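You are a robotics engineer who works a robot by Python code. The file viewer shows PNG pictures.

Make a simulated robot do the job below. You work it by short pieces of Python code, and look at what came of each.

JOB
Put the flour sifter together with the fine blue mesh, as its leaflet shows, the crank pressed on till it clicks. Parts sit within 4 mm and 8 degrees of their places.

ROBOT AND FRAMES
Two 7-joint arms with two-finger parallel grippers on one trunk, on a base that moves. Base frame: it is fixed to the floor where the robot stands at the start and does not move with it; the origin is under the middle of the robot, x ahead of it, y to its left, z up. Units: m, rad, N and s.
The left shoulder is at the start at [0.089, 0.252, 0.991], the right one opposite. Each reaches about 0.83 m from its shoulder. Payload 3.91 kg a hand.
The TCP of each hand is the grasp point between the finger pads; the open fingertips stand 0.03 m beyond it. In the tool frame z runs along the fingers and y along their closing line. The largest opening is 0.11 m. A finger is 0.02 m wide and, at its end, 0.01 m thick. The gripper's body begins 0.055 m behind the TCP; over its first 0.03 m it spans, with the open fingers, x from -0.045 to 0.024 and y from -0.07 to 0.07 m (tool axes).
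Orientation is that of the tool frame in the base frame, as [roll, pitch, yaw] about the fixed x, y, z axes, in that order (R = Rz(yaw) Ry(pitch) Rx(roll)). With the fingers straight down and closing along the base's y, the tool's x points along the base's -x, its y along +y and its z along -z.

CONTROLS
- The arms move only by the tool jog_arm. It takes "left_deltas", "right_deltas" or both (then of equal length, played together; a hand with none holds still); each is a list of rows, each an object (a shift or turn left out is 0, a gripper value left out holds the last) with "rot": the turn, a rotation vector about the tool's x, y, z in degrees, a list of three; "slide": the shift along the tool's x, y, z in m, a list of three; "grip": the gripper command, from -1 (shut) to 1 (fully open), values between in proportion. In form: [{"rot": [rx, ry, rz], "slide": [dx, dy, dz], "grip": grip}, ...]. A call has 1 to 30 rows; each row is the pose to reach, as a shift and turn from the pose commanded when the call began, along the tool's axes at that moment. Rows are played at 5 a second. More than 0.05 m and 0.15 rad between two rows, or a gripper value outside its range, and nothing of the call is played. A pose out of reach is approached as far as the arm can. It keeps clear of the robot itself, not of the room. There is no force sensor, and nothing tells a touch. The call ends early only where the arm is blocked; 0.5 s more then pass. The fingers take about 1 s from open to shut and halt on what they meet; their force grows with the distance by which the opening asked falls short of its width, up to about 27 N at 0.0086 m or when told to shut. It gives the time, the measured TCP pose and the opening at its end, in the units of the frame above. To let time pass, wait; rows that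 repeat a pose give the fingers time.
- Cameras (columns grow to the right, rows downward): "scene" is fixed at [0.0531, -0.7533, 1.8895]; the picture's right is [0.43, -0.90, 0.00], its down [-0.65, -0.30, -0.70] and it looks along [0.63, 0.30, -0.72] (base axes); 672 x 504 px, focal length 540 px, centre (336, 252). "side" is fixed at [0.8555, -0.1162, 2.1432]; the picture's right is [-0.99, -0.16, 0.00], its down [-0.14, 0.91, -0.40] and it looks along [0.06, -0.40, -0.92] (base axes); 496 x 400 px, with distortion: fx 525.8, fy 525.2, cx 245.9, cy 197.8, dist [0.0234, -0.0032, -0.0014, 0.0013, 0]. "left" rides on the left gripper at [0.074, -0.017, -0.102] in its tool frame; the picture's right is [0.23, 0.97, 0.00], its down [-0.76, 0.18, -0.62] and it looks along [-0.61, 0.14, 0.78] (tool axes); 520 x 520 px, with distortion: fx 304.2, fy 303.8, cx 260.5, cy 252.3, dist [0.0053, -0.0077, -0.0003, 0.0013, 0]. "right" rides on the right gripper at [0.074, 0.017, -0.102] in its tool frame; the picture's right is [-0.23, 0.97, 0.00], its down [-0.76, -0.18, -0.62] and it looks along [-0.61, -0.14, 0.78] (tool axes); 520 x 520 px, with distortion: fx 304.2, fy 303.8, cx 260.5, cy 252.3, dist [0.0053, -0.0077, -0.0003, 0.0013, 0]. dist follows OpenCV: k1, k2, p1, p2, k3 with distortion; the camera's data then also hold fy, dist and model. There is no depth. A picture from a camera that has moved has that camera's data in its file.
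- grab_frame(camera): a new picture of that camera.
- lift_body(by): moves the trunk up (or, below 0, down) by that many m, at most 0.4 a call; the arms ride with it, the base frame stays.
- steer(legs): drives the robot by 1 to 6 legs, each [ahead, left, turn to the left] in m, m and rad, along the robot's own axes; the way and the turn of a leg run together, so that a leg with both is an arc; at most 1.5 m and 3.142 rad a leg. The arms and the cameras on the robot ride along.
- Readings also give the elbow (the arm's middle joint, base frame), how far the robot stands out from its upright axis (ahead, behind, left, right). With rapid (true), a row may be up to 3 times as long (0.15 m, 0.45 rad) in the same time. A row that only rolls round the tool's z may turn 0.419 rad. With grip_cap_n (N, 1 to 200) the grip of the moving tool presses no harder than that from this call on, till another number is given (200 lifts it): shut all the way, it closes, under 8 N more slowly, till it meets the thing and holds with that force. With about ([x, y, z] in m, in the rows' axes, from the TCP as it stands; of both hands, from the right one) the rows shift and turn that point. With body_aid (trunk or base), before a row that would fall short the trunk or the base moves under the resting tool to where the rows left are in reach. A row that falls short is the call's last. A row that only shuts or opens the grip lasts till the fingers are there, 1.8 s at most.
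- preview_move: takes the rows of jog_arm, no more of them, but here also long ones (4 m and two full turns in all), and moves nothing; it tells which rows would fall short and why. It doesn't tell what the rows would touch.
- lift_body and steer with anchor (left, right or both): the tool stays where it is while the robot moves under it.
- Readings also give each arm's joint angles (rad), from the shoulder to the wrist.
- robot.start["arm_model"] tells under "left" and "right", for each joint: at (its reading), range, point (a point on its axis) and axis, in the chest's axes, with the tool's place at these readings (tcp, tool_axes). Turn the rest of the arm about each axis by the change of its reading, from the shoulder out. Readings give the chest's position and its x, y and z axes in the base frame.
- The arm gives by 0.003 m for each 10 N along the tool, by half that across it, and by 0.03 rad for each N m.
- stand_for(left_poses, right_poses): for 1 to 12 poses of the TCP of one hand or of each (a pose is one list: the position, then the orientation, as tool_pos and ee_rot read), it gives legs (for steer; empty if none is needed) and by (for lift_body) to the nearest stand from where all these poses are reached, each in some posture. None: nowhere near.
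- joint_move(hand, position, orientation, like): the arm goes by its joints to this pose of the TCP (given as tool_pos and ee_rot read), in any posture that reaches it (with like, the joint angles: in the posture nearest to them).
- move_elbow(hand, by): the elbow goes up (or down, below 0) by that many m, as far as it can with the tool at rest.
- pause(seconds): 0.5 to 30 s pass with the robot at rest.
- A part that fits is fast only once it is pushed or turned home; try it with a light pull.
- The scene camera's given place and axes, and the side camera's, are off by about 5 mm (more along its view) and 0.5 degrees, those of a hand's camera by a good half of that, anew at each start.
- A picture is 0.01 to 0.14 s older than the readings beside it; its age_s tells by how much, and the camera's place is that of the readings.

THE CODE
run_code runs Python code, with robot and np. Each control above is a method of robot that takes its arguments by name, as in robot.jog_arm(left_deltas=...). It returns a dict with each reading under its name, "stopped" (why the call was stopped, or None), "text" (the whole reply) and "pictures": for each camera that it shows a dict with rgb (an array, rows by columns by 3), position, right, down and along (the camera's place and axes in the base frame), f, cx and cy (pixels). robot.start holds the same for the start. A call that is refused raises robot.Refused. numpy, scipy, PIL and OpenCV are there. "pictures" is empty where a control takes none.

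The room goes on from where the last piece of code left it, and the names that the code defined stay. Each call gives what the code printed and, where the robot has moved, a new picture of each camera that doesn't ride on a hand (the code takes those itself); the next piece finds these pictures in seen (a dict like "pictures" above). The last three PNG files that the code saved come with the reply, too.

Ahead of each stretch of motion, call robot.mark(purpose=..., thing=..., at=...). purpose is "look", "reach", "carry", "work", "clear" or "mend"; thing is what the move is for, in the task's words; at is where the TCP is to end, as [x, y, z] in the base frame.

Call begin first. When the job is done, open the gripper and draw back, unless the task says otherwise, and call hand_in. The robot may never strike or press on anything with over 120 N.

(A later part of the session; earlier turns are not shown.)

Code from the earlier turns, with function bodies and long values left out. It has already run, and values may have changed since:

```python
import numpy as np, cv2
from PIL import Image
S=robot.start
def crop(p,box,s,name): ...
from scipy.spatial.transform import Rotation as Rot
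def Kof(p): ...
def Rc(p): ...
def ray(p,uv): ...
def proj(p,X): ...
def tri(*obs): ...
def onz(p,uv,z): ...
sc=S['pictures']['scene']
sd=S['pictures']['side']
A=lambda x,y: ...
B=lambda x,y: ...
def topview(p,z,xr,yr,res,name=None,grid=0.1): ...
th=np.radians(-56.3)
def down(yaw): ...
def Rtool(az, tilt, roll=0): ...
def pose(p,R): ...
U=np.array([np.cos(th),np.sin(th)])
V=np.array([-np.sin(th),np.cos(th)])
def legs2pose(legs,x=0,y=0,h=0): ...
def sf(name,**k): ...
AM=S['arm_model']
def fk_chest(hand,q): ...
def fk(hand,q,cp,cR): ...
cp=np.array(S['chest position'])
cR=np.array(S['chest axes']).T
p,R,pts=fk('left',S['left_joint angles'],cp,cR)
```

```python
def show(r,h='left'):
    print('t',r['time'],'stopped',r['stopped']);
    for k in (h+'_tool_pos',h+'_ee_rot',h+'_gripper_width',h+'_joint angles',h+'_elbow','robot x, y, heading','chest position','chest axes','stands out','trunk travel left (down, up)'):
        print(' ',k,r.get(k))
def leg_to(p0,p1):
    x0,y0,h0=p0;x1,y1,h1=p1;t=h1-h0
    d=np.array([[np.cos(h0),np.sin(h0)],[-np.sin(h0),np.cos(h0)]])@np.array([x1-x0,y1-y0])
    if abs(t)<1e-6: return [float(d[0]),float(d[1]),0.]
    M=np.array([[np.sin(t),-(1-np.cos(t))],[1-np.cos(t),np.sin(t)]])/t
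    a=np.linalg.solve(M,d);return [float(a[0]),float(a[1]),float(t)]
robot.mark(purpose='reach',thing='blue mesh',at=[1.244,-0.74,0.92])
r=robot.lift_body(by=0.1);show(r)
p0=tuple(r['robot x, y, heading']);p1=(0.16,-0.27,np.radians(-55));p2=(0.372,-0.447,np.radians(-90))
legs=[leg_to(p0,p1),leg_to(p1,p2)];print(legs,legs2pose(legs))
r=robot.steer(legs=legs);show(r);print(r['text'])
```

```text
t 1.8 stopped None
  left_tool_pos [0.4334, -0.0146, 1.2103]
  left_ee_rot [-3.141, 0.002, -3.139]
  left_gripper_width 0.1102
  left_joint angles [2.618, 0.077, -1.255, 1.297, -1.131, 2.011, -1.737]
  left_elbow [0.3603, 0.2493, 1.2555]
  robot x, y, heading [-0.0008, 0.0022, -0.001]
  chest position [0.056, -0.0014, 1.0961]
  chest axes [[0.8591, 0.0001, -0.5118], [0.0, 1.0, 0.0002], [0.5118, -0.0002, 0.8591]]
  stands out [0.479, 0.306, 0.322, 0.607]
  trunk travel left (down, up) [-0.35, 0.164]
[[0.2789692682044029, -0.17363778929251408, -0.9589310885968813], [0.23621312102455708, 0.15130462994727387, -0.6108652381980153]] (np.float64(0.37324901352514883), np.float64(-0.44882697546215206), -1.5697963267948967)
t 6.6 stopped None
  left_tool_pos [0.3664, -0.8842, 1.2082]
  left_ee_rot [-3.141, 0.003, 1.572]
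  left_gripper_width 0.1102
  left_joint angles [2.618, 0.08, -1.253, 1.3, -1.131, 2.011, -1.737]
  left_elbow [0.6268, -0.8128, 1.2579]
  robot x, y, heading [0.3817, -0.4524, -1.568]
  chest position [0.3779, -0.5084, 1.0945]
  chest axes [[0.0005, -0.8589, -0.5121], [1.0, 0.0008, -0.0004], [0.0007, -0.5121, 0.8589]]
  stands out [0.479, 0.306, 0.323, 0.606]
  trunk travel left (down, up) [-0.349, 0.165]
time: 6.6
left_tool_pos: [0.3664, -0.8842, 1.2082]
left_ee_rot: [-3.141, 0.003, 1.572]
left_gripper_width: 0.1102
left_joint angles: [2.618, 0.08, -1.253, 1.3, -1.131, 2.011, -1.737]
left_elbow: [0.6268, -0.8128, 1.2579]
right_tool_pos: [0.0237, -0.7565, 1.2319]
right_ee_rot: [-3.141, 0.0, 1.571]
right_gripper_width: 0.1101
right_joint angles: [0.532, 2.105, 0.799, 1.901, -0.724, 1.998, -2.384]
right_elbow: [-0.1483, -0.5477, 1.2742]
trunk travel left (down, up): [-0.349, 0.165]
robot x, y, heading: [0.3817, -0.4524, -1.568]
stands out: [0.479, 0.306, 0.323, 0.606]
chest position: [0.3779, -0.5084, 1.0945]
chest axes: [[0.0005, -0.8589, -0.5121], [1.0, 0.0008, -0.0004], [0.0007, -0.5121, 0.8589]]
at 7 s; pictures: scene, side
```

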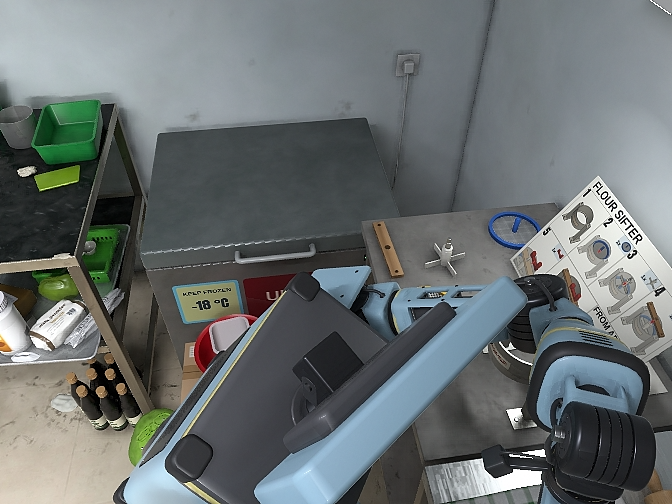

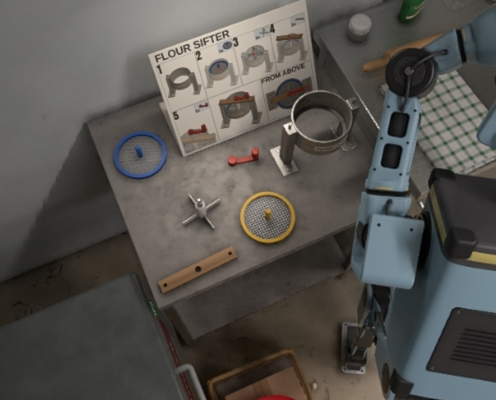

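```python
from scipy.interpolate import CubicSpline, PchipInterpolator
from scipy.spatial.transform import Slerp
from scipy.optimize import least_squares
def meas(r,h='left'): return np.array(r[h+'_tool_pos']),Rot.from_euler('xyz',r[h+'_ee_rot']).as_matrix()
last=r
CMD=list(meas(r)); GRIP=[1.0]
def gw(w): return float(np.clip(w/0.11*2-1,-1,1))
def plan(wps,v=0.04,w=0.11,ease=True,start=None,nmin=2):
    # wps: list of (p,R,grip or None); smooth curve through them
    p0,R0=start if start is not None else CMD
    P=[np.array(p0)];RR=[R0];G=[GRIP[0]]
    for p,R,g in wps:
        P.append(np.array(p,float));RR.append(RR[-1] if R is None else R);G.append(G[-1] if g is None else g)
    rv=np.array([Rot.from_matrix(R@R0.T).as_rotvec() for R in RR]);P=np.array(P)
    s=np.r_[0,np.cumsum([max(np.linalg.norm(P[i+1]-P[i])/v,np.linalg.norm(rv[i+1]-rv[i])/w,1e-3) for i in range(len(P)-1)])]
    fp=PchipInterpolator(s,P);fr=PchipInterpolator(s,rv);fg=PchipInterpolator(s,G)
    n=max(nmin,int(np.ceil(s[-1]*(1.2 if ease else 1)))+(1 if ease else 0))
    while True:
        t=np.arange(1,n+1)/n
        if ease:
            tt=np.linspace(0,1,401);a=min(0.3,2.5/n);vel=np.minimum(1,np.minimum(tt/a,(1-tt)/a))+0.05;c=np.cumsum(vel);c=(c-c[0])/(c[-1]-c[0]);t=np.interp(t,tt,c)
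        out=[(fp(x),Rot.from_rotvec(fr(x)).as_matrix()@R0,float(np.clip(fg(x),-1,1))) for x in t*s[-1]]
        pp=[(p0,R0)]+[(o[0],o[1]) for o in out]
        dp=max(np.linalg.norm(pp[i+1][0]-pp[i][0]) for i in range(n));dr=max(Rot.from_matrix(pp[i+1][1]@pp[i][1].T).magnitude() for i in range(n))
        if dp<0.049 and dr<0.145: return out
        n+=1
def rows(path,start=None):
    p0,R0=start if start is not None else CMD
    return [{'slide':[float(x) for x in R0.T@(p-p0)],'rot':[float(x) for x in Rot.from_matrix(R0.T@R).as_rotvec(degrees=True)],'grip':g} for p,R,g in path]
def go(path,**k):
    global last
    assert len(path)<=30,len(path)
    r=robot.jog_arm(left_deltas=rows(path),**k);last=r
    CMD[0],CMD[1]=np.array(path[-1][0]),path[-1][1];GRIP[0]=path[-1][2]
    p,R=meas(r)
    print('t',r['time'],'rows',len(path),'stopped',r['stopped'],'pos',p,'err mm',((p-CMD[0])*1000).round(1),'rot err',Rot.from_matrix(R@CMD[1].T).as_rotvec(degrees=True).round(2),'w',r['left_gripper_width'])
    print('   q',r['left_joint angles'],'elbow',r['left_elbow'],'chest',r['chest position'])
    return r
def prev(path):
    path=list(path)
    if len(path)>30:
        idx=np.unique(np.linspace(0,len(path)-1,30).round().astype(int));path=[path[i] for i in idx]
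    print(robot.preview_move(left_deltas=rows(path))['text'])
SH={}
def snap(name,cam='left',save=None,s=2):
    r=robot.grab_frame(camera=cam);p=dict(r['pictures'][cam])
    rr=r if 'left_tool_pos' in r else last
    p['tp'],p['tR']=meas(rr);p['w']=rr['left_gripper_width'];SH[name]=p
    if save: crop(p,(0,0,p['rgb'].shape[1],p['rgb'].shape[0]),s,save)
    return p
TILT=20
W=[([0.70,-0.80,1.19],Rtool(-62,0),None),([1.0,-0.68,1.10],Rtool(-40,8),None),([1.22,-0.73,1.0],Rtool(-28,TILT),None),([1.24,-0.738,0.912],Rtool(-28,TILT),None)]
pa=plan(W);print(len(pa));prev(pa)
r=robot.grab_frame(camera='left');print(r.keys());print(r['text'])
snap('s0',save='a.png')
```

```text
32
left hand would fall short: row 10, 11, 12, 13, 14, 15, 16, 17, 18, 19, 20, 21, 22, 23, 24, 25, 26, 27, 28, 29, 30 (row 10: joint 1, 6 at its end (1 is at the shoulder); short by 0.017 m and 0.017 rad; another posture of the arm reaches the last pose; with body_aid the robot looks for a place from which the rows are in reach)
dict_keys(['stopped', 'text', 'taken', 'pictures'])
taken
at 7 s; pictures: scene, side, a.png
```

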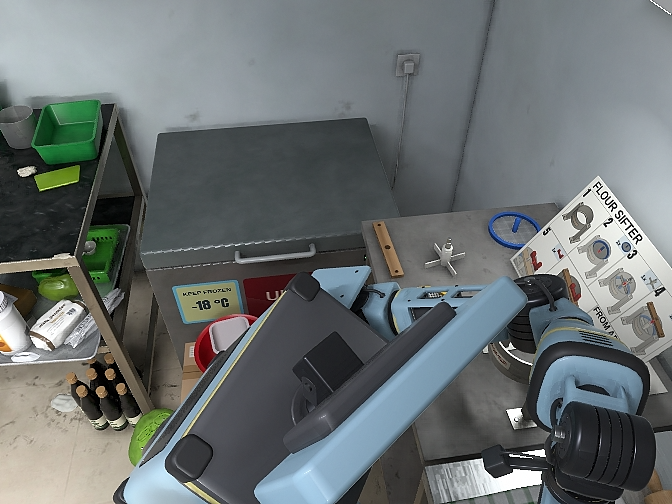

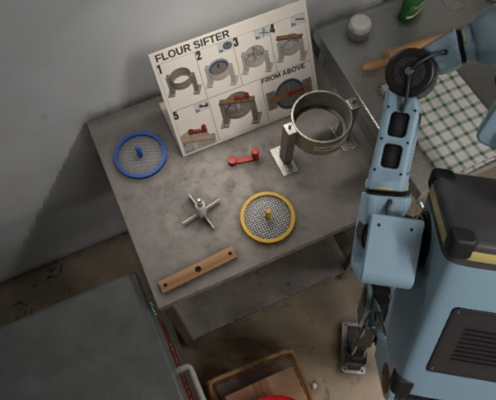

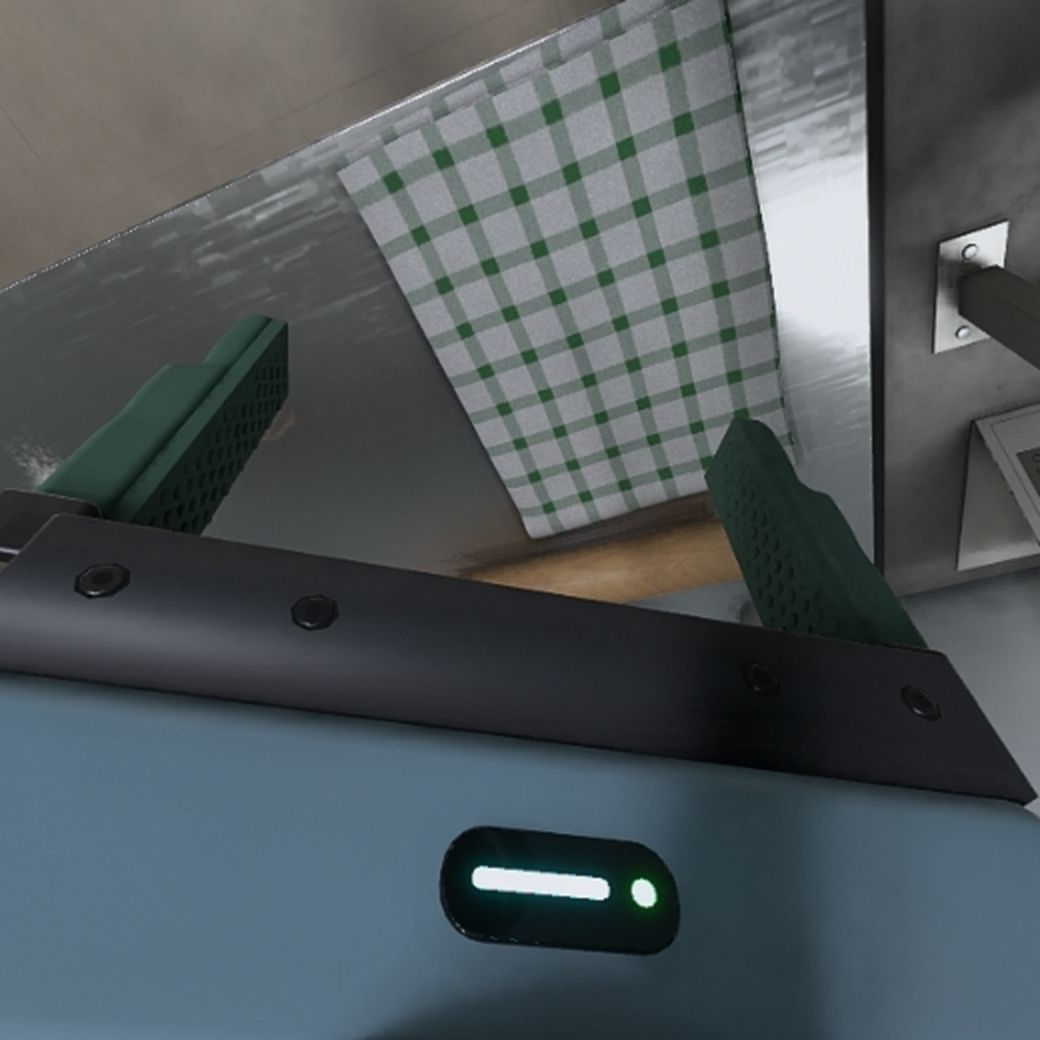

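```python
RNG=np.array(AM['left']['range'])
_m=AM['left'];_ax=np.array(_m['axis']);_ax/=np.linalg.norm(_ax,axis=1)[:,None];_pt=np.array(_m['point']);_at=np.array(_m['at']);_tcp=np.array(_m['tcp']);_ta=np.array(_m['tool_axes']).T
def rod(a,t):
    K=np.array([[0,-a[2],a[1]],[a[2],0,-a[0]],[-a[1],a[0],0]]);return np.eye(3)+np.sin(t)*K+(1-np.cos(t))*K@K
def fkj(q,cp,cR):
    R=cR.copy();t=cp.copy();P=[];Z=[]
    for i in range(7):
        P.append(R@_pt[i]+t);Z.append(R@_ax[i]);Ri=rod(_ax[i],q[i]-_at[i]);t=t+R@(_pt[i]-Ri@_pt[i]);R=R@Ri
    p=R@_tcp+t;P=np.array(P);Z=np.array(Z)
    return p,R@_ta,np.vstack([np.cross(Z,p-P).T,Z.T]),P
def ik(p,R,q,cp,cR,it=80,center=0.3):
    q=np.array(q,float);mid=RNG.mean(1);half=(RNG[:,1]-RNG[:,0])/2
    for k in range(it):
        pp,RR,J,P=fkj(q,cp,cR);e=np.r_[p-pp,Rot.from_matrix(R@RR.T).as_rotvec()]
        Ji=J.T@np.linalg.inv(J@J.T+1e-4*np.eye(6));dq=Ji@e
        g=np.exp(-(q-RNG[:,0])/0.2)-np.exp(-(RNG[:,1]-q)/0.2)
        if k<it-8: dq+=(np.eye(7)-Ji@J)@(center*g)
        n=np.abs(dq).max()
        if n>0.3:dq*=0.3/n
        q=np.clip(q+dq,RNG[:,0],RNG[:,1])
    pp,RR,J,P=fkj(q,cp,cR);e=np.r_[p-pp,0.2*Rot.from_matrix(R@RR.T).as_rotvec()]
    return q,np.linalg.norm(e),P
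def chest(lift,base):
    x=np.polyval(np.polyfit([0,0.1,0.264],[0.0733,0.056,0.0],2),lift);z=1.0023+0.94*lift;pit=np.polyval(np.polyfit([0,0.1,0.264],[36.2,30.8,12],2),lift)
    Rz=Rot.from_euler('z',base[2]).as_matrix()
    return np.array([base[0],base[1],0])+Rz@np.array([x,0,z]),Rz@Rot.from_euler('y',pit,degrees=True).as_matrix()
base=last['robot x, y, heading']
tests={'mesh':([1.24,-0.738,0.912],Rtool(-28,20)),'meshup':([1.22,-0.73,1.0],Rtool(-28,20)),'ring20 hi':([0.78,-0.838,1.13],Rtool(-62,20)),'ring20 lo':([0.78,-0.838,1.01],Rtool(-62,20)),
'ring0 hi':([0.78,-0.838,1.14],Rtool(-57,0)),'ring0 lo':([0.78,-0.838,1.05],Rtool(-57,0)),'agit':([1.047,-0.6,0.92],Rtool(-45,0)),'bar':([1.027,-0.45,0.89],Rtool(-54,0)),'bar+90':([1.027,-0.45,0.89],Rtool(36,0)),'crank':([0.98,-0.76,0.89],Rtool(-57,0)),'look':([0.70,-0.80,1.19],Rtool(-62,15))}
rng=np.random.default_rng(0)
for lift in (0.1,0.18,0.26):
    cp,cR=chest(lift,base);print('lift',lift)
    for k,(p,R) in tests.items():
        sols=[]
        for q0 in [last['left_joint angles'],[1.0,1.2,-0.7,1.5,0,1.5,0],[1.5,1.5,-1.2,1.2,0,1.2,0],[0.7,2.09,-0.73,1.95,0.7,1.9,1.5]]:
            q,e,P=ik(np.array(p),R,q0,cp,cR)
            if e<1e-3: sols.append((np.minimum(q-RNG[:,0],RNG[:,1]-q).min().round(2),q.round(2),P[3].round(2)))
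        print('  ',k,*(max(sols,key=lambda s:s[0]) if sols else ['none']))
```

```text
lift 0.1
   mesh 0.7 [ 0.99  1.87 -0.95  1.09  1.91 -0.97  0.39] [ 0.96 -0.51  1.16]
   meshup 0.32 [ 1.71  1.84 -1.04  1.19 -1.68  1.43 -2.69] [ 0.96 -0.47  1.12]
   ring20 hi 0.36 [ 0.68  2.09  0.34  2.15  1.95 -1.52  1.15] [ 0.92 -0.53  1.26]
   ring20 lo 0.15 [ 2.24  1.5  -1.31  2.36 -1.63  1.76 -1.82] [ 0.96 -0.58  1.1 ]
   ring0 hi none
   ring0 lo 0.09 [ 2.55  1.37 -1.55  2.07 -1.27  1.92 -1.81] [ 0.95 -0.61  1.13]
   agit 0.25 [ 1.87  2.31 -1.44  1.9  -1.44  1.47 -2.76] [ 0.9  -0.33  1.14]
   bar 0.2 [-0.23  2.36 -1.72  1.99  1.18  0.97  1.08] [ 0.89 -0.67  1.24]
   bar+90 0.03 [ 0.82  2.54 -1.8   1.99 -0.31  0.53 -2.44] [ 0.85 -0.45  1.33]
   crank 0.46 [ 1.73  1.89 -1.32  1.91 -1.5   1.43 -2.54] [ 0.96 -0.45  1.12]
   look 0.35 [ 0.55  2.21  0.71  2.1   2.24 -1.66  1.3 ] [ 0.89 -0.54  1.3 ]
lift 0.18
   mesh 0.89 [ 1.61  1.67 -1.55  1.    1.64 -0.98  0.45] [ 0.97 -0.5   1.17]
   meshup 0.76 [ 1.43  1.81 -1.18  1.19  1.57 -1.18  0.52] [ 0.96 -0.46  1.2 ]
   ring20 hi 0.27 [ 0.4   2.01  0.29  2.24  1.76 -1.39  1.24] [ 0.93 -0.53  1.31]
   ring20 lo 0.16 [ 2.02  1.49 -1.52  2.35 -1.84  1.56 -1.8 ] [ 0.96 -0.56  1.17]
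   ring0 hi 0.12 [ 2.57  1.3  -1.72  1.98 -1.25  1.89 -1.85] [ 0.95 -0.6   1.22]
   ring0 lo 0.42 [ 0.08  1.99  0.34  2.09  1.91 -1.37  1.2 ] [ 0.93 -0.58  1.29]
   agit 0.3 [ 1.68  2.2  -1.64  1.87 -1.49  1.23 -2.7 ] [ 0.92 -0.34  1.21]
   bar 0.31 [-0.03  2.26 -1.61  1.97  1.03  0.55  1.21] [ 0.91 -0.58  1.33]
   bar+90 0.22 [ 0.85  2.35 -1.83  1.97 -0.69  0.41 -2.05] [ 0.89 -0.4   1.35]
   crank 0.65 [ 0.55  1.92 -0.76  1.83  1.81 -0.92  0.59] [ 0.95 -0.51  1.26]
   look 0.27 [ 0.27  2.13  0.68  2.25  2.06 -1.53  1.4 ] [ 0.91 -0.55  1.35]
lift 0.26
   mesh 0.24 [ 1.02  1.46 -1.31  0.77 -1.38  0.84 -2.76] [ 0.96 -0.52  1.2 ]
   meshup 0.41 [ 1.73  1.67 -1.75  1.09 -1.64  1.06 -2.59] [ 0.97 -0.47  1.24]
   ring20 hi 0.28 [ 2.09  1.4  -1.66  2.23 -1.75  1.61 -1.84] [ 0.96 -0.56  1.27]
   ring20 lo 0.27 [ 1.72  1.4  -1.68  2.24 -2.04  1.36 -1.75] [ 0.96 -0.56  1.23]
   ring0 hi 0.53 [-0.25  2.04  0.49  1.98  1.95 -1.39  1.16] [ 0.92 -0.57  1.38]
   ring0 lo 0.47 [ 1.92  1.33 -1.72  2.01 -1.56  1.53 -1.88] [ 0.95 -0.58  1.25]
   agit 0.37 [ 1.48  2.02 -1.83  1.77 -1.54  1.02 -2.64] [ 0.95 -0.36  1.27]
   bar 0.5 [ 0.18  2.07 -1.62  1.88  0.41  0.21  1.77] [ 0.94 -0.48  1.38]
   bar+90 0.45 [ 0.73  2.12 -1.87  1.88 -0.96  0.3  -1.74] [ 0.93 -0.39  1.37]
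   crank 0.86 [ 1.15  1.59 -1.45  1.65  1.54 -1.06  0.64] [ 0.97 -0.49  1.23]
   look 0.21 [ 2.41  1.21 -1.78  2.31 -1.42  1.7  -1.59] [ 0.93 -0.59  1.32]
at 7 s; pictures: none, as the robot has not moved
```

```python
for z in (1.14,1.18,1.22,1.26,1.3,1.34):
    P=[pose([1.24,-0.738,0.912],Rtool(-25,20)),pose([0.78,-0.838,z],Rtool(-57,0)),pose([0.78,-0.838,z],Rtool(33,0)),pose([1.027,-0.45,0.89],Rtool(36,0))]
    print(z,robot.stand_for(left_poses=P)['text'].replace('\n',' '))
```

```text
1.14 legs: [] by: 0.0
1.18 legs: [] by: 0.0
1.22 legs: [] by: 0.0
1.26 legs: [] by: 0.0
1.3 legs: [] by: 0.1
1.34 legs: [] by: 0.1
at 7 s; pictures: scene, side
```

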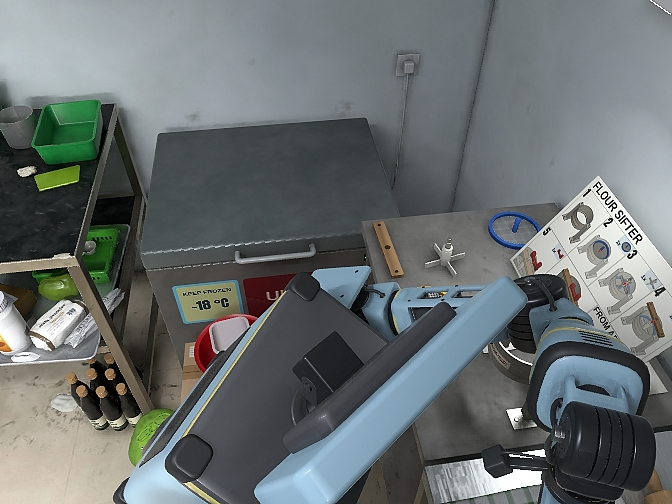

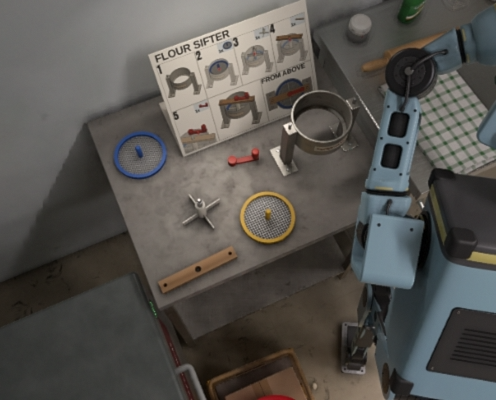

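```python
robot.mark(purpose='reach',thing='blue mesh',at=[1.24,-0.738,0.912])
r=robot.lift_body(by=0.11,anchor='left');show(r);last=r
CMD[:]=meas(r)
W=[([0.72,-0.82,1.17],Rtool(-62,6),None),([1.0,-0.68,1.10],Rtool(-40,12),None),([1.22,-0.73,1.0],Rtool(-28,TILT),None),([1.24,-0.738,0.912],Rtool(-28,TILT),None)]
pa=plan(W);print(len(pa));prev(pa)
def sim(path,every=3,q=None):
    cp=np.array(last['chest position']);cR=np.array(last['chest axes']).T;q=last['left_joint angles'] if q is None else q
    for i,(p,R,g) in enumerate(path):
        q,e,P=ik(p,R,q,cp,cR,it=20,center=0.1)
        if i%every==0 or i==len(path)-1: print(i,np.round(p,3),q.round(2),round(e,4),'elb',P[3].round(2))
    return q
sim(pa)
```

```text
t 9.0 stopped None
  left_tool_pos [0.3653, -0.8849, 1.2087]
  left_ee_rot [-3.141, 0.001, 1.572]
  left_gripper_width 0.1102
  left_joint angles [2.262, 0.157, -1.422, 1.492, -1.229, 1.789, -1.74]
  left_elbow [0.6535, -0.8055, 1.3201]
  robot x, y, heading [0.3819, -0.4527, -1.568]
  chest position [0.3789, -0.476, 1.2096]
  chest axes [[0.0004, -0.9439, -0.3302], [1.0, 0.0005, 0.0], [0.0002, -0.3302, 0.9439]]
  stands out [0.478, 0.28, 0.339, 0.597]
  trunk travel left (down, up) [-0.459, 0.055]
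32
every row is in reach
0 [ 0.374 -0.884  1.208] [ 2.32  0.19 -1.51  1.52 -1.17  1.73 -1.75] 0.0 elb [ 0.66 -0.8   1.34]
3 [ 0.465 -0.876  1.202] [ 2.43  0.46 -1.64  1.77 -1.11  1.64 -1.7 ] 0.0 elb [ 0.75 -0.77  1.36]
6 [ 0.567 -0.858  1.191] [ 2.49  0.76 -1.71  1.98 -1.14  1.65 -1.66] 0.0 elb [ 0.84 -0.71  1.34]
9 [ 0.666 -0.835  1.178] [ 2.52  1.07 -1.75  2.12 -1.22  1.72 -1.68] 0.0 elb [ 0.91 -0.65  1.31]
12 [ 0.761 -0.804  1.163] [ 2.52  1.38 -1.72  2.19 -1.33  1.84 -1.77] 0.0 elb [ 0.95 -0.57  1.25]
15 [ 0.852 -0.746  1.143] [ 2.34  1.71 -1.5   2.24 -1.44  1.94 -1.93] 0.0 elb [ 0.96 -0.48  1.2 ]
18 [ 0.941 -0.693  1.119] [ 1.93  2.01 -1.23  2.18 -1.52  1.76 -2.18] 0.0 elb [ 0.94 -0.38  1.21]
21 [ 1.033 -0.682  1.09 ] [ 1.75  2.09 -1.27  1.95 -1.6   1.53 -2.36] 0.0 elb [ 0.93 -0.36  1.23]
24 [ 1.143 -0.706  1.054] [ 1.68  1.95 -1.35  1.56 -1.67  1.34 -2.48] 0.0 elb [ 0.95 -0.4   1.23]
27 [ 1.218 -0.729  1.003] [ 1.64  1.76 -1.46  1.16 -1.64  1.14 -2.61] 0.0 elb [ 0.96 -0.46  1.21]
30 [ 1.24  -0.738  0.921] [ 1.54  1.61 -1.65  0.92 -1.43  0.9  -2.72] 0.0 elb [ 0.96 -0.51  1.19]
31 [ 1.24  -0.738  0.912] [ 1.52  1.59 -1.67  0.9  -1.4   0.88 -2.73] 0.0 elb [ 0.96 -0.51  1.19]
at 9 s; pictures: scene, side
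```

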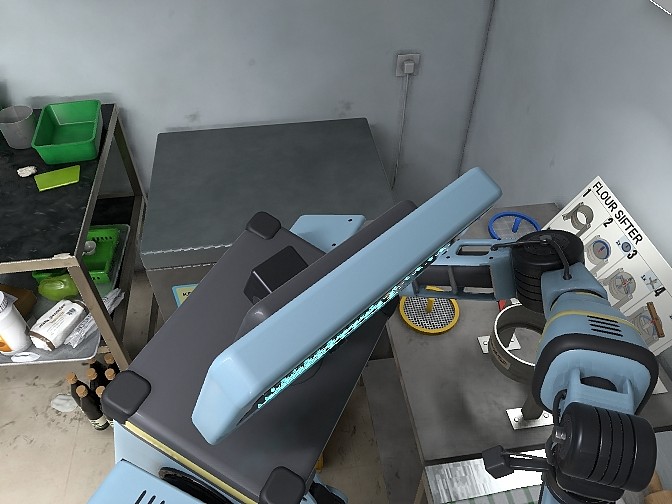

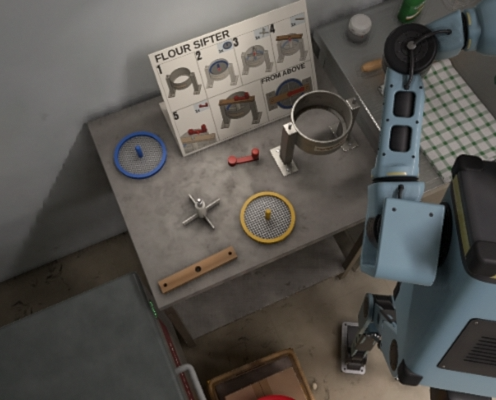

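```python
p=SH['s0'];tp,tR=p['tp'],p['tR']
CT=tR.T@(p['position']-tp);CR=tR.T@Rc(p);print(CT,CR.round(3))
p=S['pictures']['left'];tp,tR=meas(S);print(tR.T@(p['position']-tp),(tR.T@Rc(p)).round(3))
def vcam(tp,tR,CT_=None,CR_=None):
    c=dict(SH['s0']);M=tR@(CR if CR_ is None else CR_);c['position']=tp+tR@(CT if CT_ is None else CT_);c['right'],c['down'],c['along']=M.T;return c
key={'ring':[0.78,-0.838,1.03],'pin1':[0.854,-0.79,1.045],'pin2':[0.705,-0.887,1.045],'crank':[0.96,-0.765,0.88],'agit':[1.047,-0.6,0.9],'mesh':[1.244,-0.74,0.88],'bar':[1.027,-0.45,0.875],'yel':[0.876,-0.615,0.88]}
for tp,R in (([0.75,-0.83,1.17],Rtool(-62,4)),([0.88,-0.76,1.15],Rtool(-50,8)),([1.02,-0.69,1.11],Rtool(-40,12))):
    c=vcam(np.array(tp),R);print(tp,{k:proj(c,v)[0].round().tolist() for k,v in key.items()})
r=go(plan([([0.75,-0.83,1.17],Rtool(-62,4),None)]))
snap('s1',save='a.png')
```

```text
[ 0.07331072 -0.01817292 -0.10380965] [[ 0.227 -0.763 -0.606]
 [ 0.974  0.178  0.141]
 [ 0.    -0.622  0.783]]
[ 0.07334258 -0.01724931 -0.10135713] [[ 0.226 -0.763 -0.606]
 [ 0.974  0.177  0.141]
 [-0.001 -0.622  0.783]]
[0.75, -0.83, 1.17] {'ring': [286.0, 154.0], 'pin1': [395.0, 178.0], 'pin2': [170.0, 146.0], 'crank': [418.0, 151.0], 'agit': [601.0, 103.0], 'mesh': [522.0, 249.0], 'bar': [734.0, -28.0], 'yel': [516.0, -18.0]}
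[0.88, -0.76, 1.15] {'ring': [73.0, 65.0], 'pin1': [207.0, 125.0], 'pin2': [-112.0, 13.0], 'crank': [306.0, 124.0], 'agit': [485.0, 106.0], 'mesh': [407.0, 251.0], 'bar': [650.0, -22.0], 'yel': [412.0, -66.0]}
[1.02, -0.69, 1.11] {'ring': [918.0, 717.0], 'pin1': [-175.0, -93.0], 'pin2': [312911.0, 187600.0], 'crank': [166.0, 25.0], 'agit': [388.0, 38.0], 'mesh': [308.0, 227.0], 'bar': [604.0, -113.0], 'yel': [286.0, -278.0]}
t 12.0 rows 13 stopped None pos [ 0.7488 -0.8295  1.1686] err mm [-1.2  0.5 -1.4] rot err [ 0.08  0.08 -0.26] w 0.1102
   q [2.239, 1.283, -1.461, 2.08, -1.328, 1.883, -1.822] elbow [0.9414, -0.6068, 1.2485] chest [0.3795, -0.474, 1.2124]
at 12 s; pictures: scene, side, a.png
```

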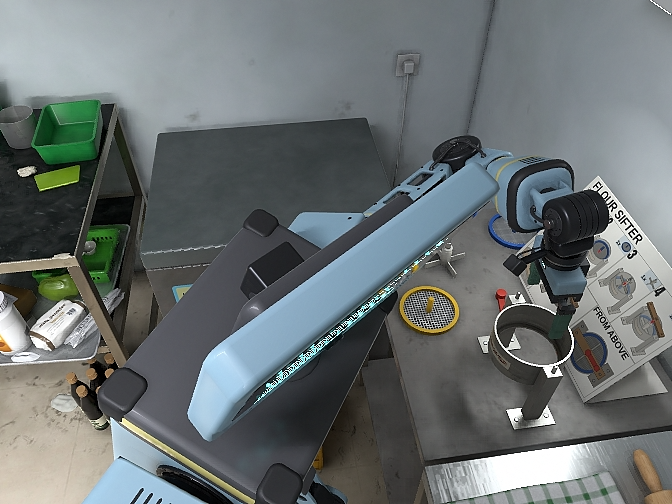

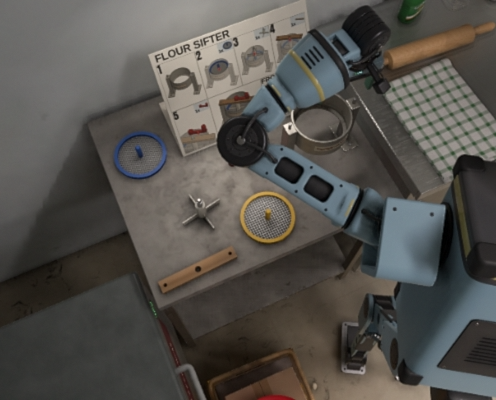

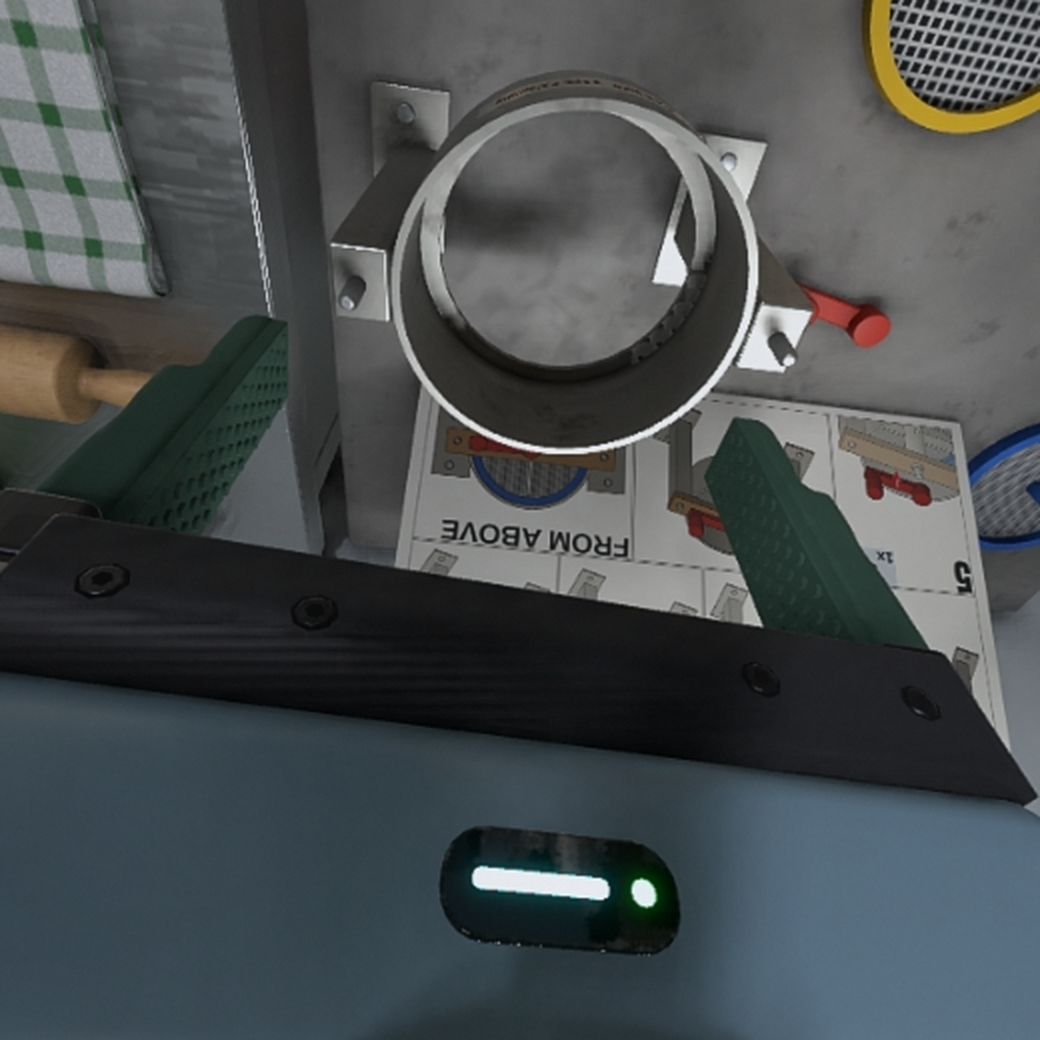

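```python
r=go(plan([([0.90,-0.745,1.135],Rtool(-50,8),None)]))
snap('s2',save='a.png')
crop(SH['s1'],(150,20,460,250),4,'b.png')
```

```text
t 13.8 rows 7 stopped None pos [ 0.8988 -0.7432  1.1344] err mm [-1.2  1.8 -0.6] rot err [-0.   -0.12  0.07] w 0.1102
   q [2.288, 1.782, -1.477, 2.143, -1.51, 1.936, -2.096] elbow [0.9605, -0.4537, 1.1864] chest [0.379, -0.4761, 1.2077]
at 14 s; pictures: scene, side, a.png, b.png
```

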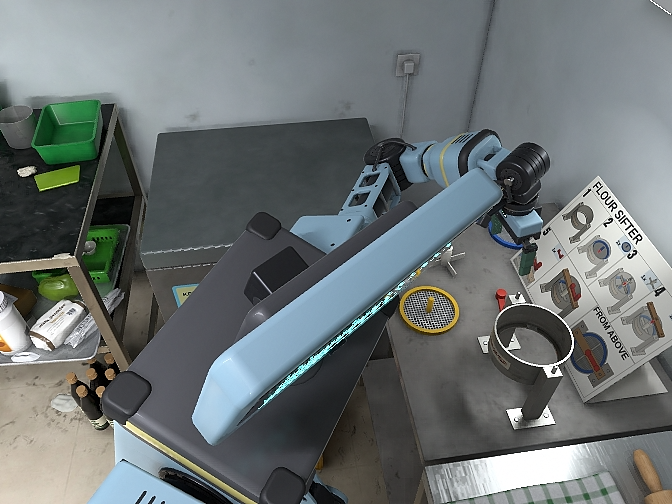

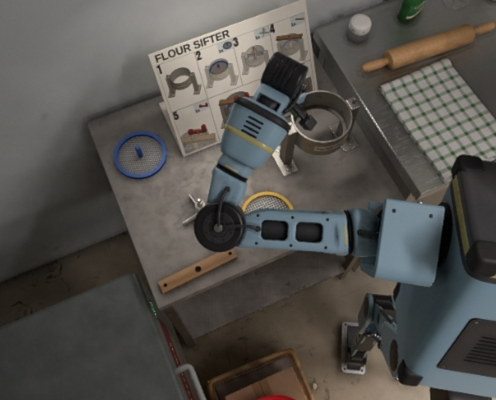

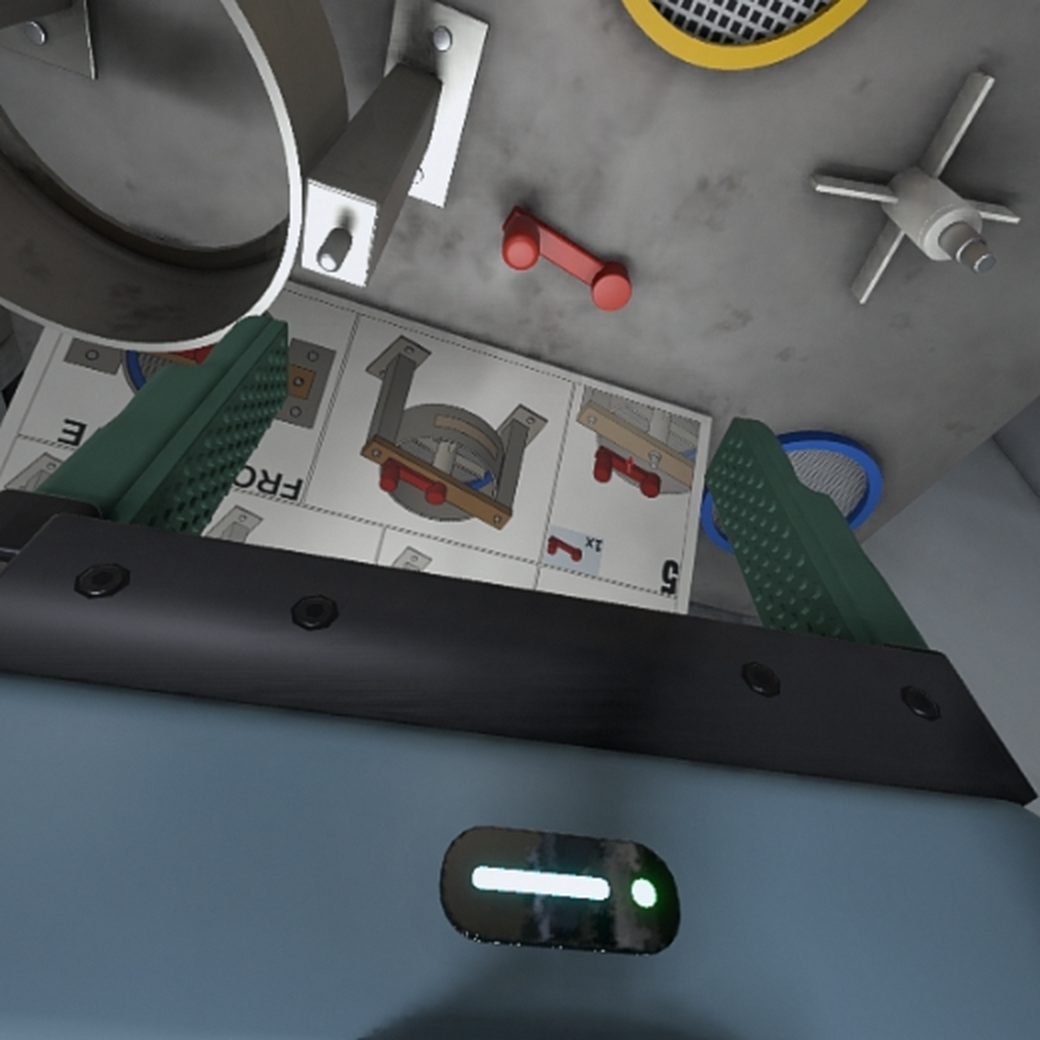

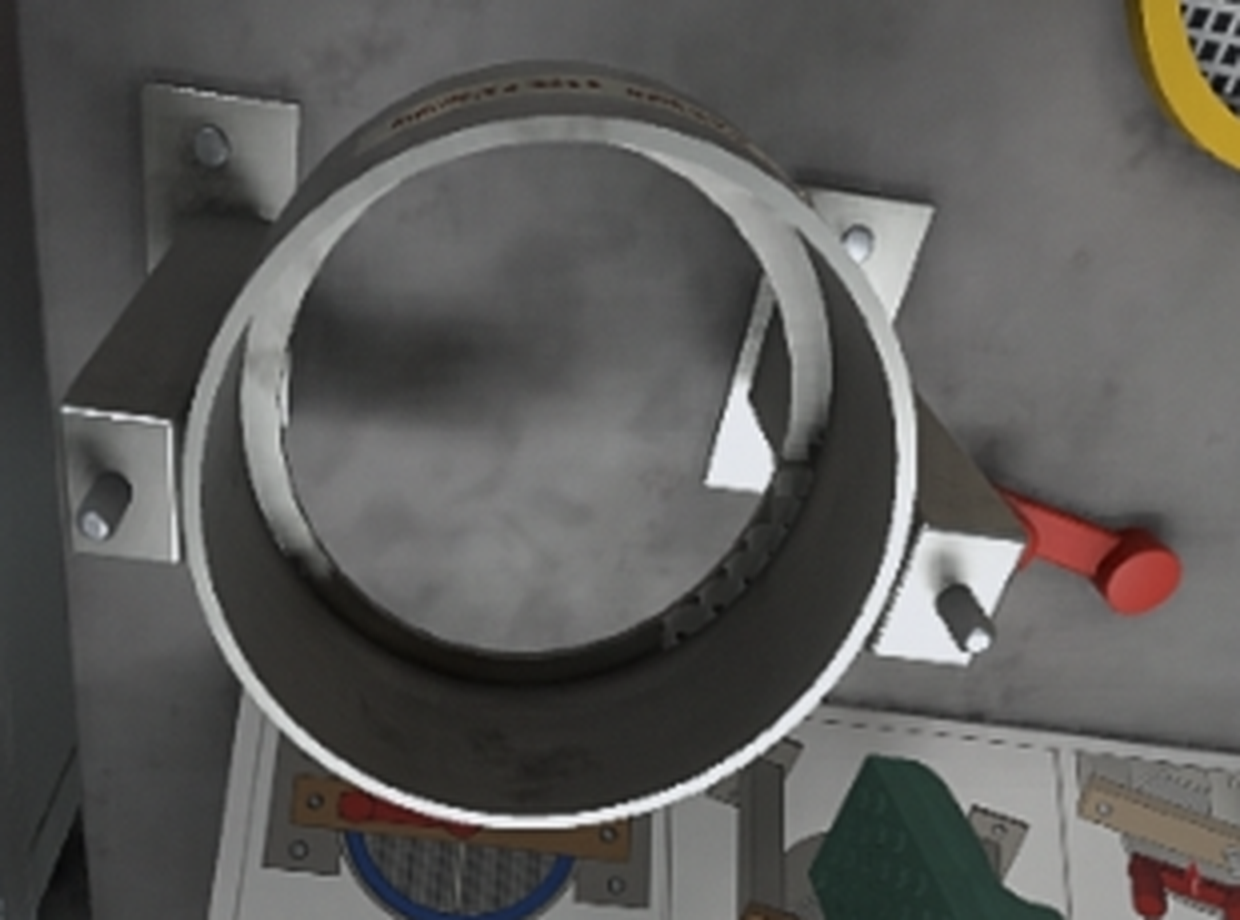

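```python
def avg(name,n=6,cam='left'):
    p=SH[name];ims=[p['rgb'].astype(float)]+[robot.grab_frame(camera=cam)['pictures'][cam]['rgb'].astype(float) for i in range(n-1)]
    p['rgb']=np.clip(np.mean(ims,0)+.5,0,255).astype(np.uint8)
avg('s2',4)
crop(SH['s2'],(390,20,520,170),8,'a.png')
im=Image.fromarray(SH['s2']['rgb']).crop((140,150,370,310)).rotate(180).resize((1380,960),Image.LANCZOS);im.save('b.png')
crop(SH['s2'],(130,70,330,170),7,'c.png')
for k in SH:
    p=SH[k];print(k,(p['tR'].T@(p['position']-p['tp'])).round(4),Rot.from_matrix(CR.T@p['tR'].T@Rc(p)).as_rotvec(degrees=True).round(3))
```

```text
s0 [ 0.0733 -0.0182 -0.1038] [-0. -0. -0.]
s1 [ 0.0734 -0.0164 -0.1029] [-0.111  0.078 -0.033]
s2 [ 0.0739 -0.0154 -0.1017] [-0.09   0.034  0.087]
at 14 s; pictures: a.png, b.png, c.png
```

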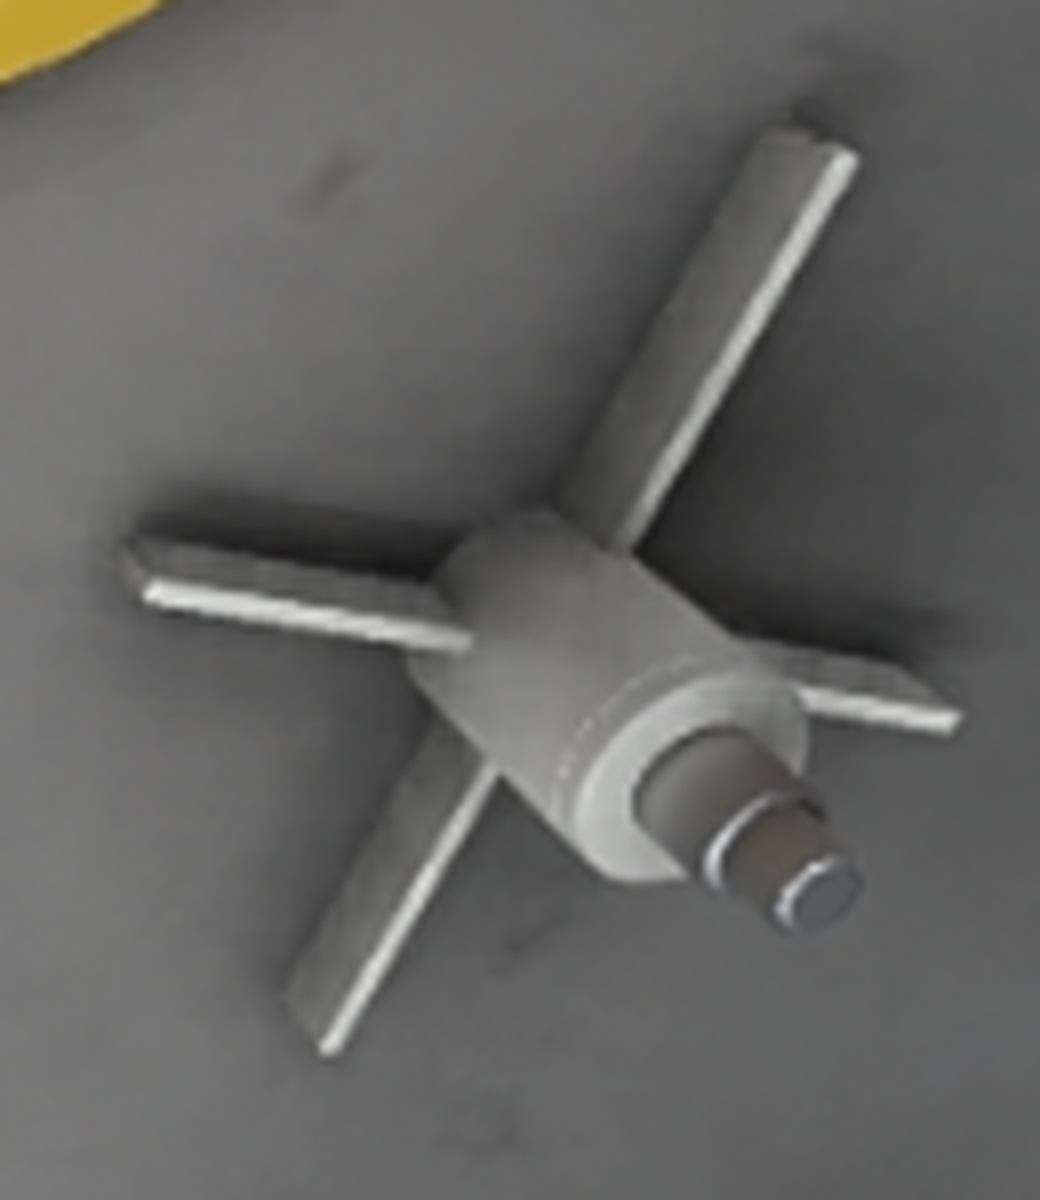

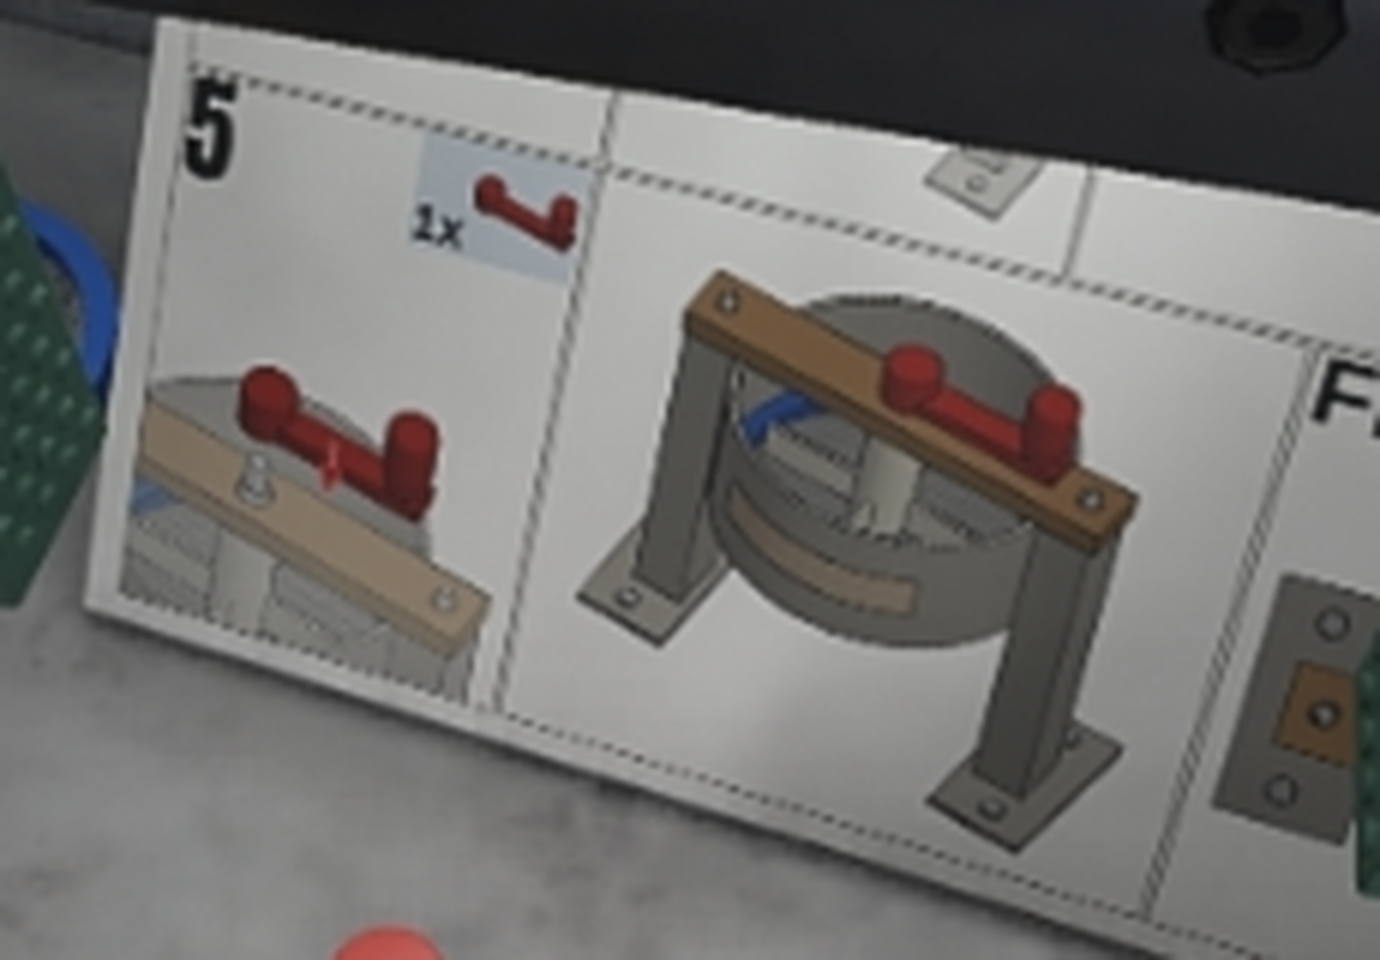

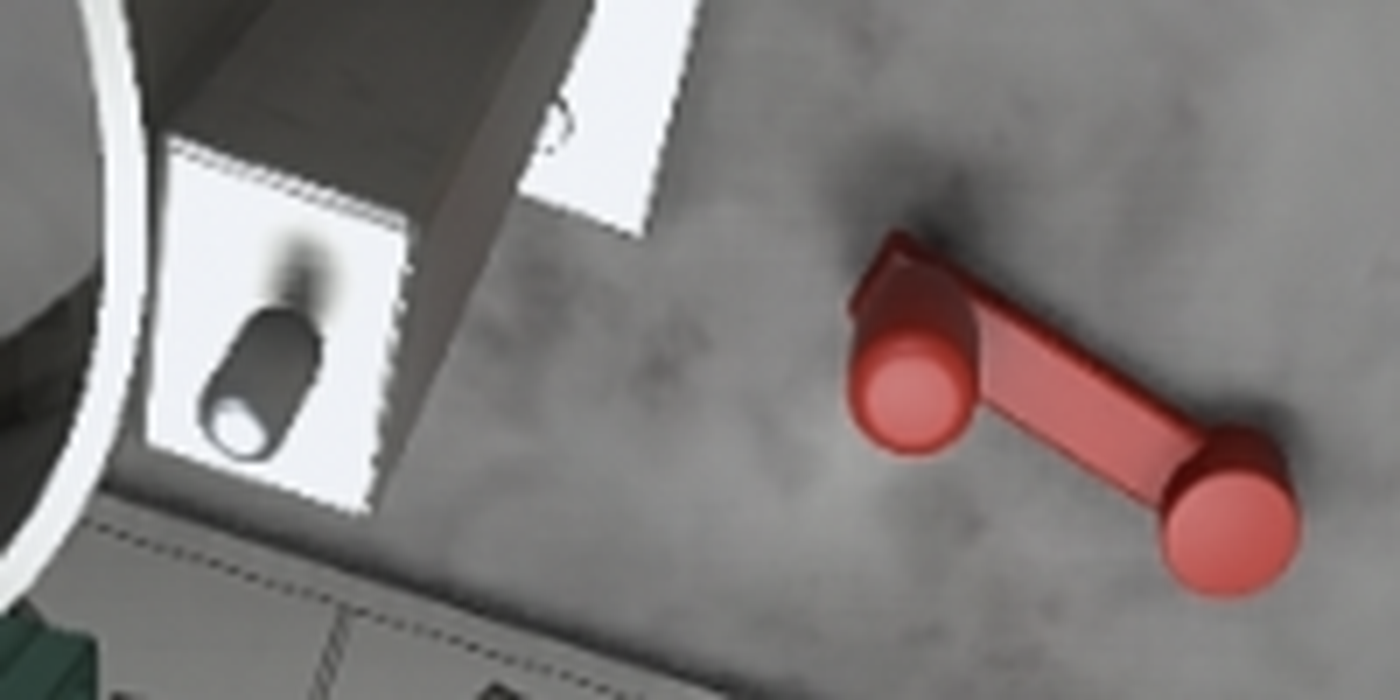

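```python
r=go(plan([([1.03,-0.685,1.09],Rtool(-40,13),None),([1.175,-0.708,1.01],Rtool(-30,TILT),gw(0.07))]))
snap('s3');avg('s3',3);crop(SH['s3'],(0,0,520,520),2,'a.png')
```

```text
t 16.4 rows 11 stopped None pos [ 1.175  -0.7057  1.0106] err mm [0.  2.3 0.6] rot err [ 0.12 -0.07 -0.24] w 0.0699
   q [1.953, 1.911, -1.634, 1.447, -1.784, 1.26, -2.529] elbow [0.9567, -0.4116, 1.1959] chest [0.3785, -0.4758, 1.2089]
at 16 s; pictures: scene, side, a.png
```

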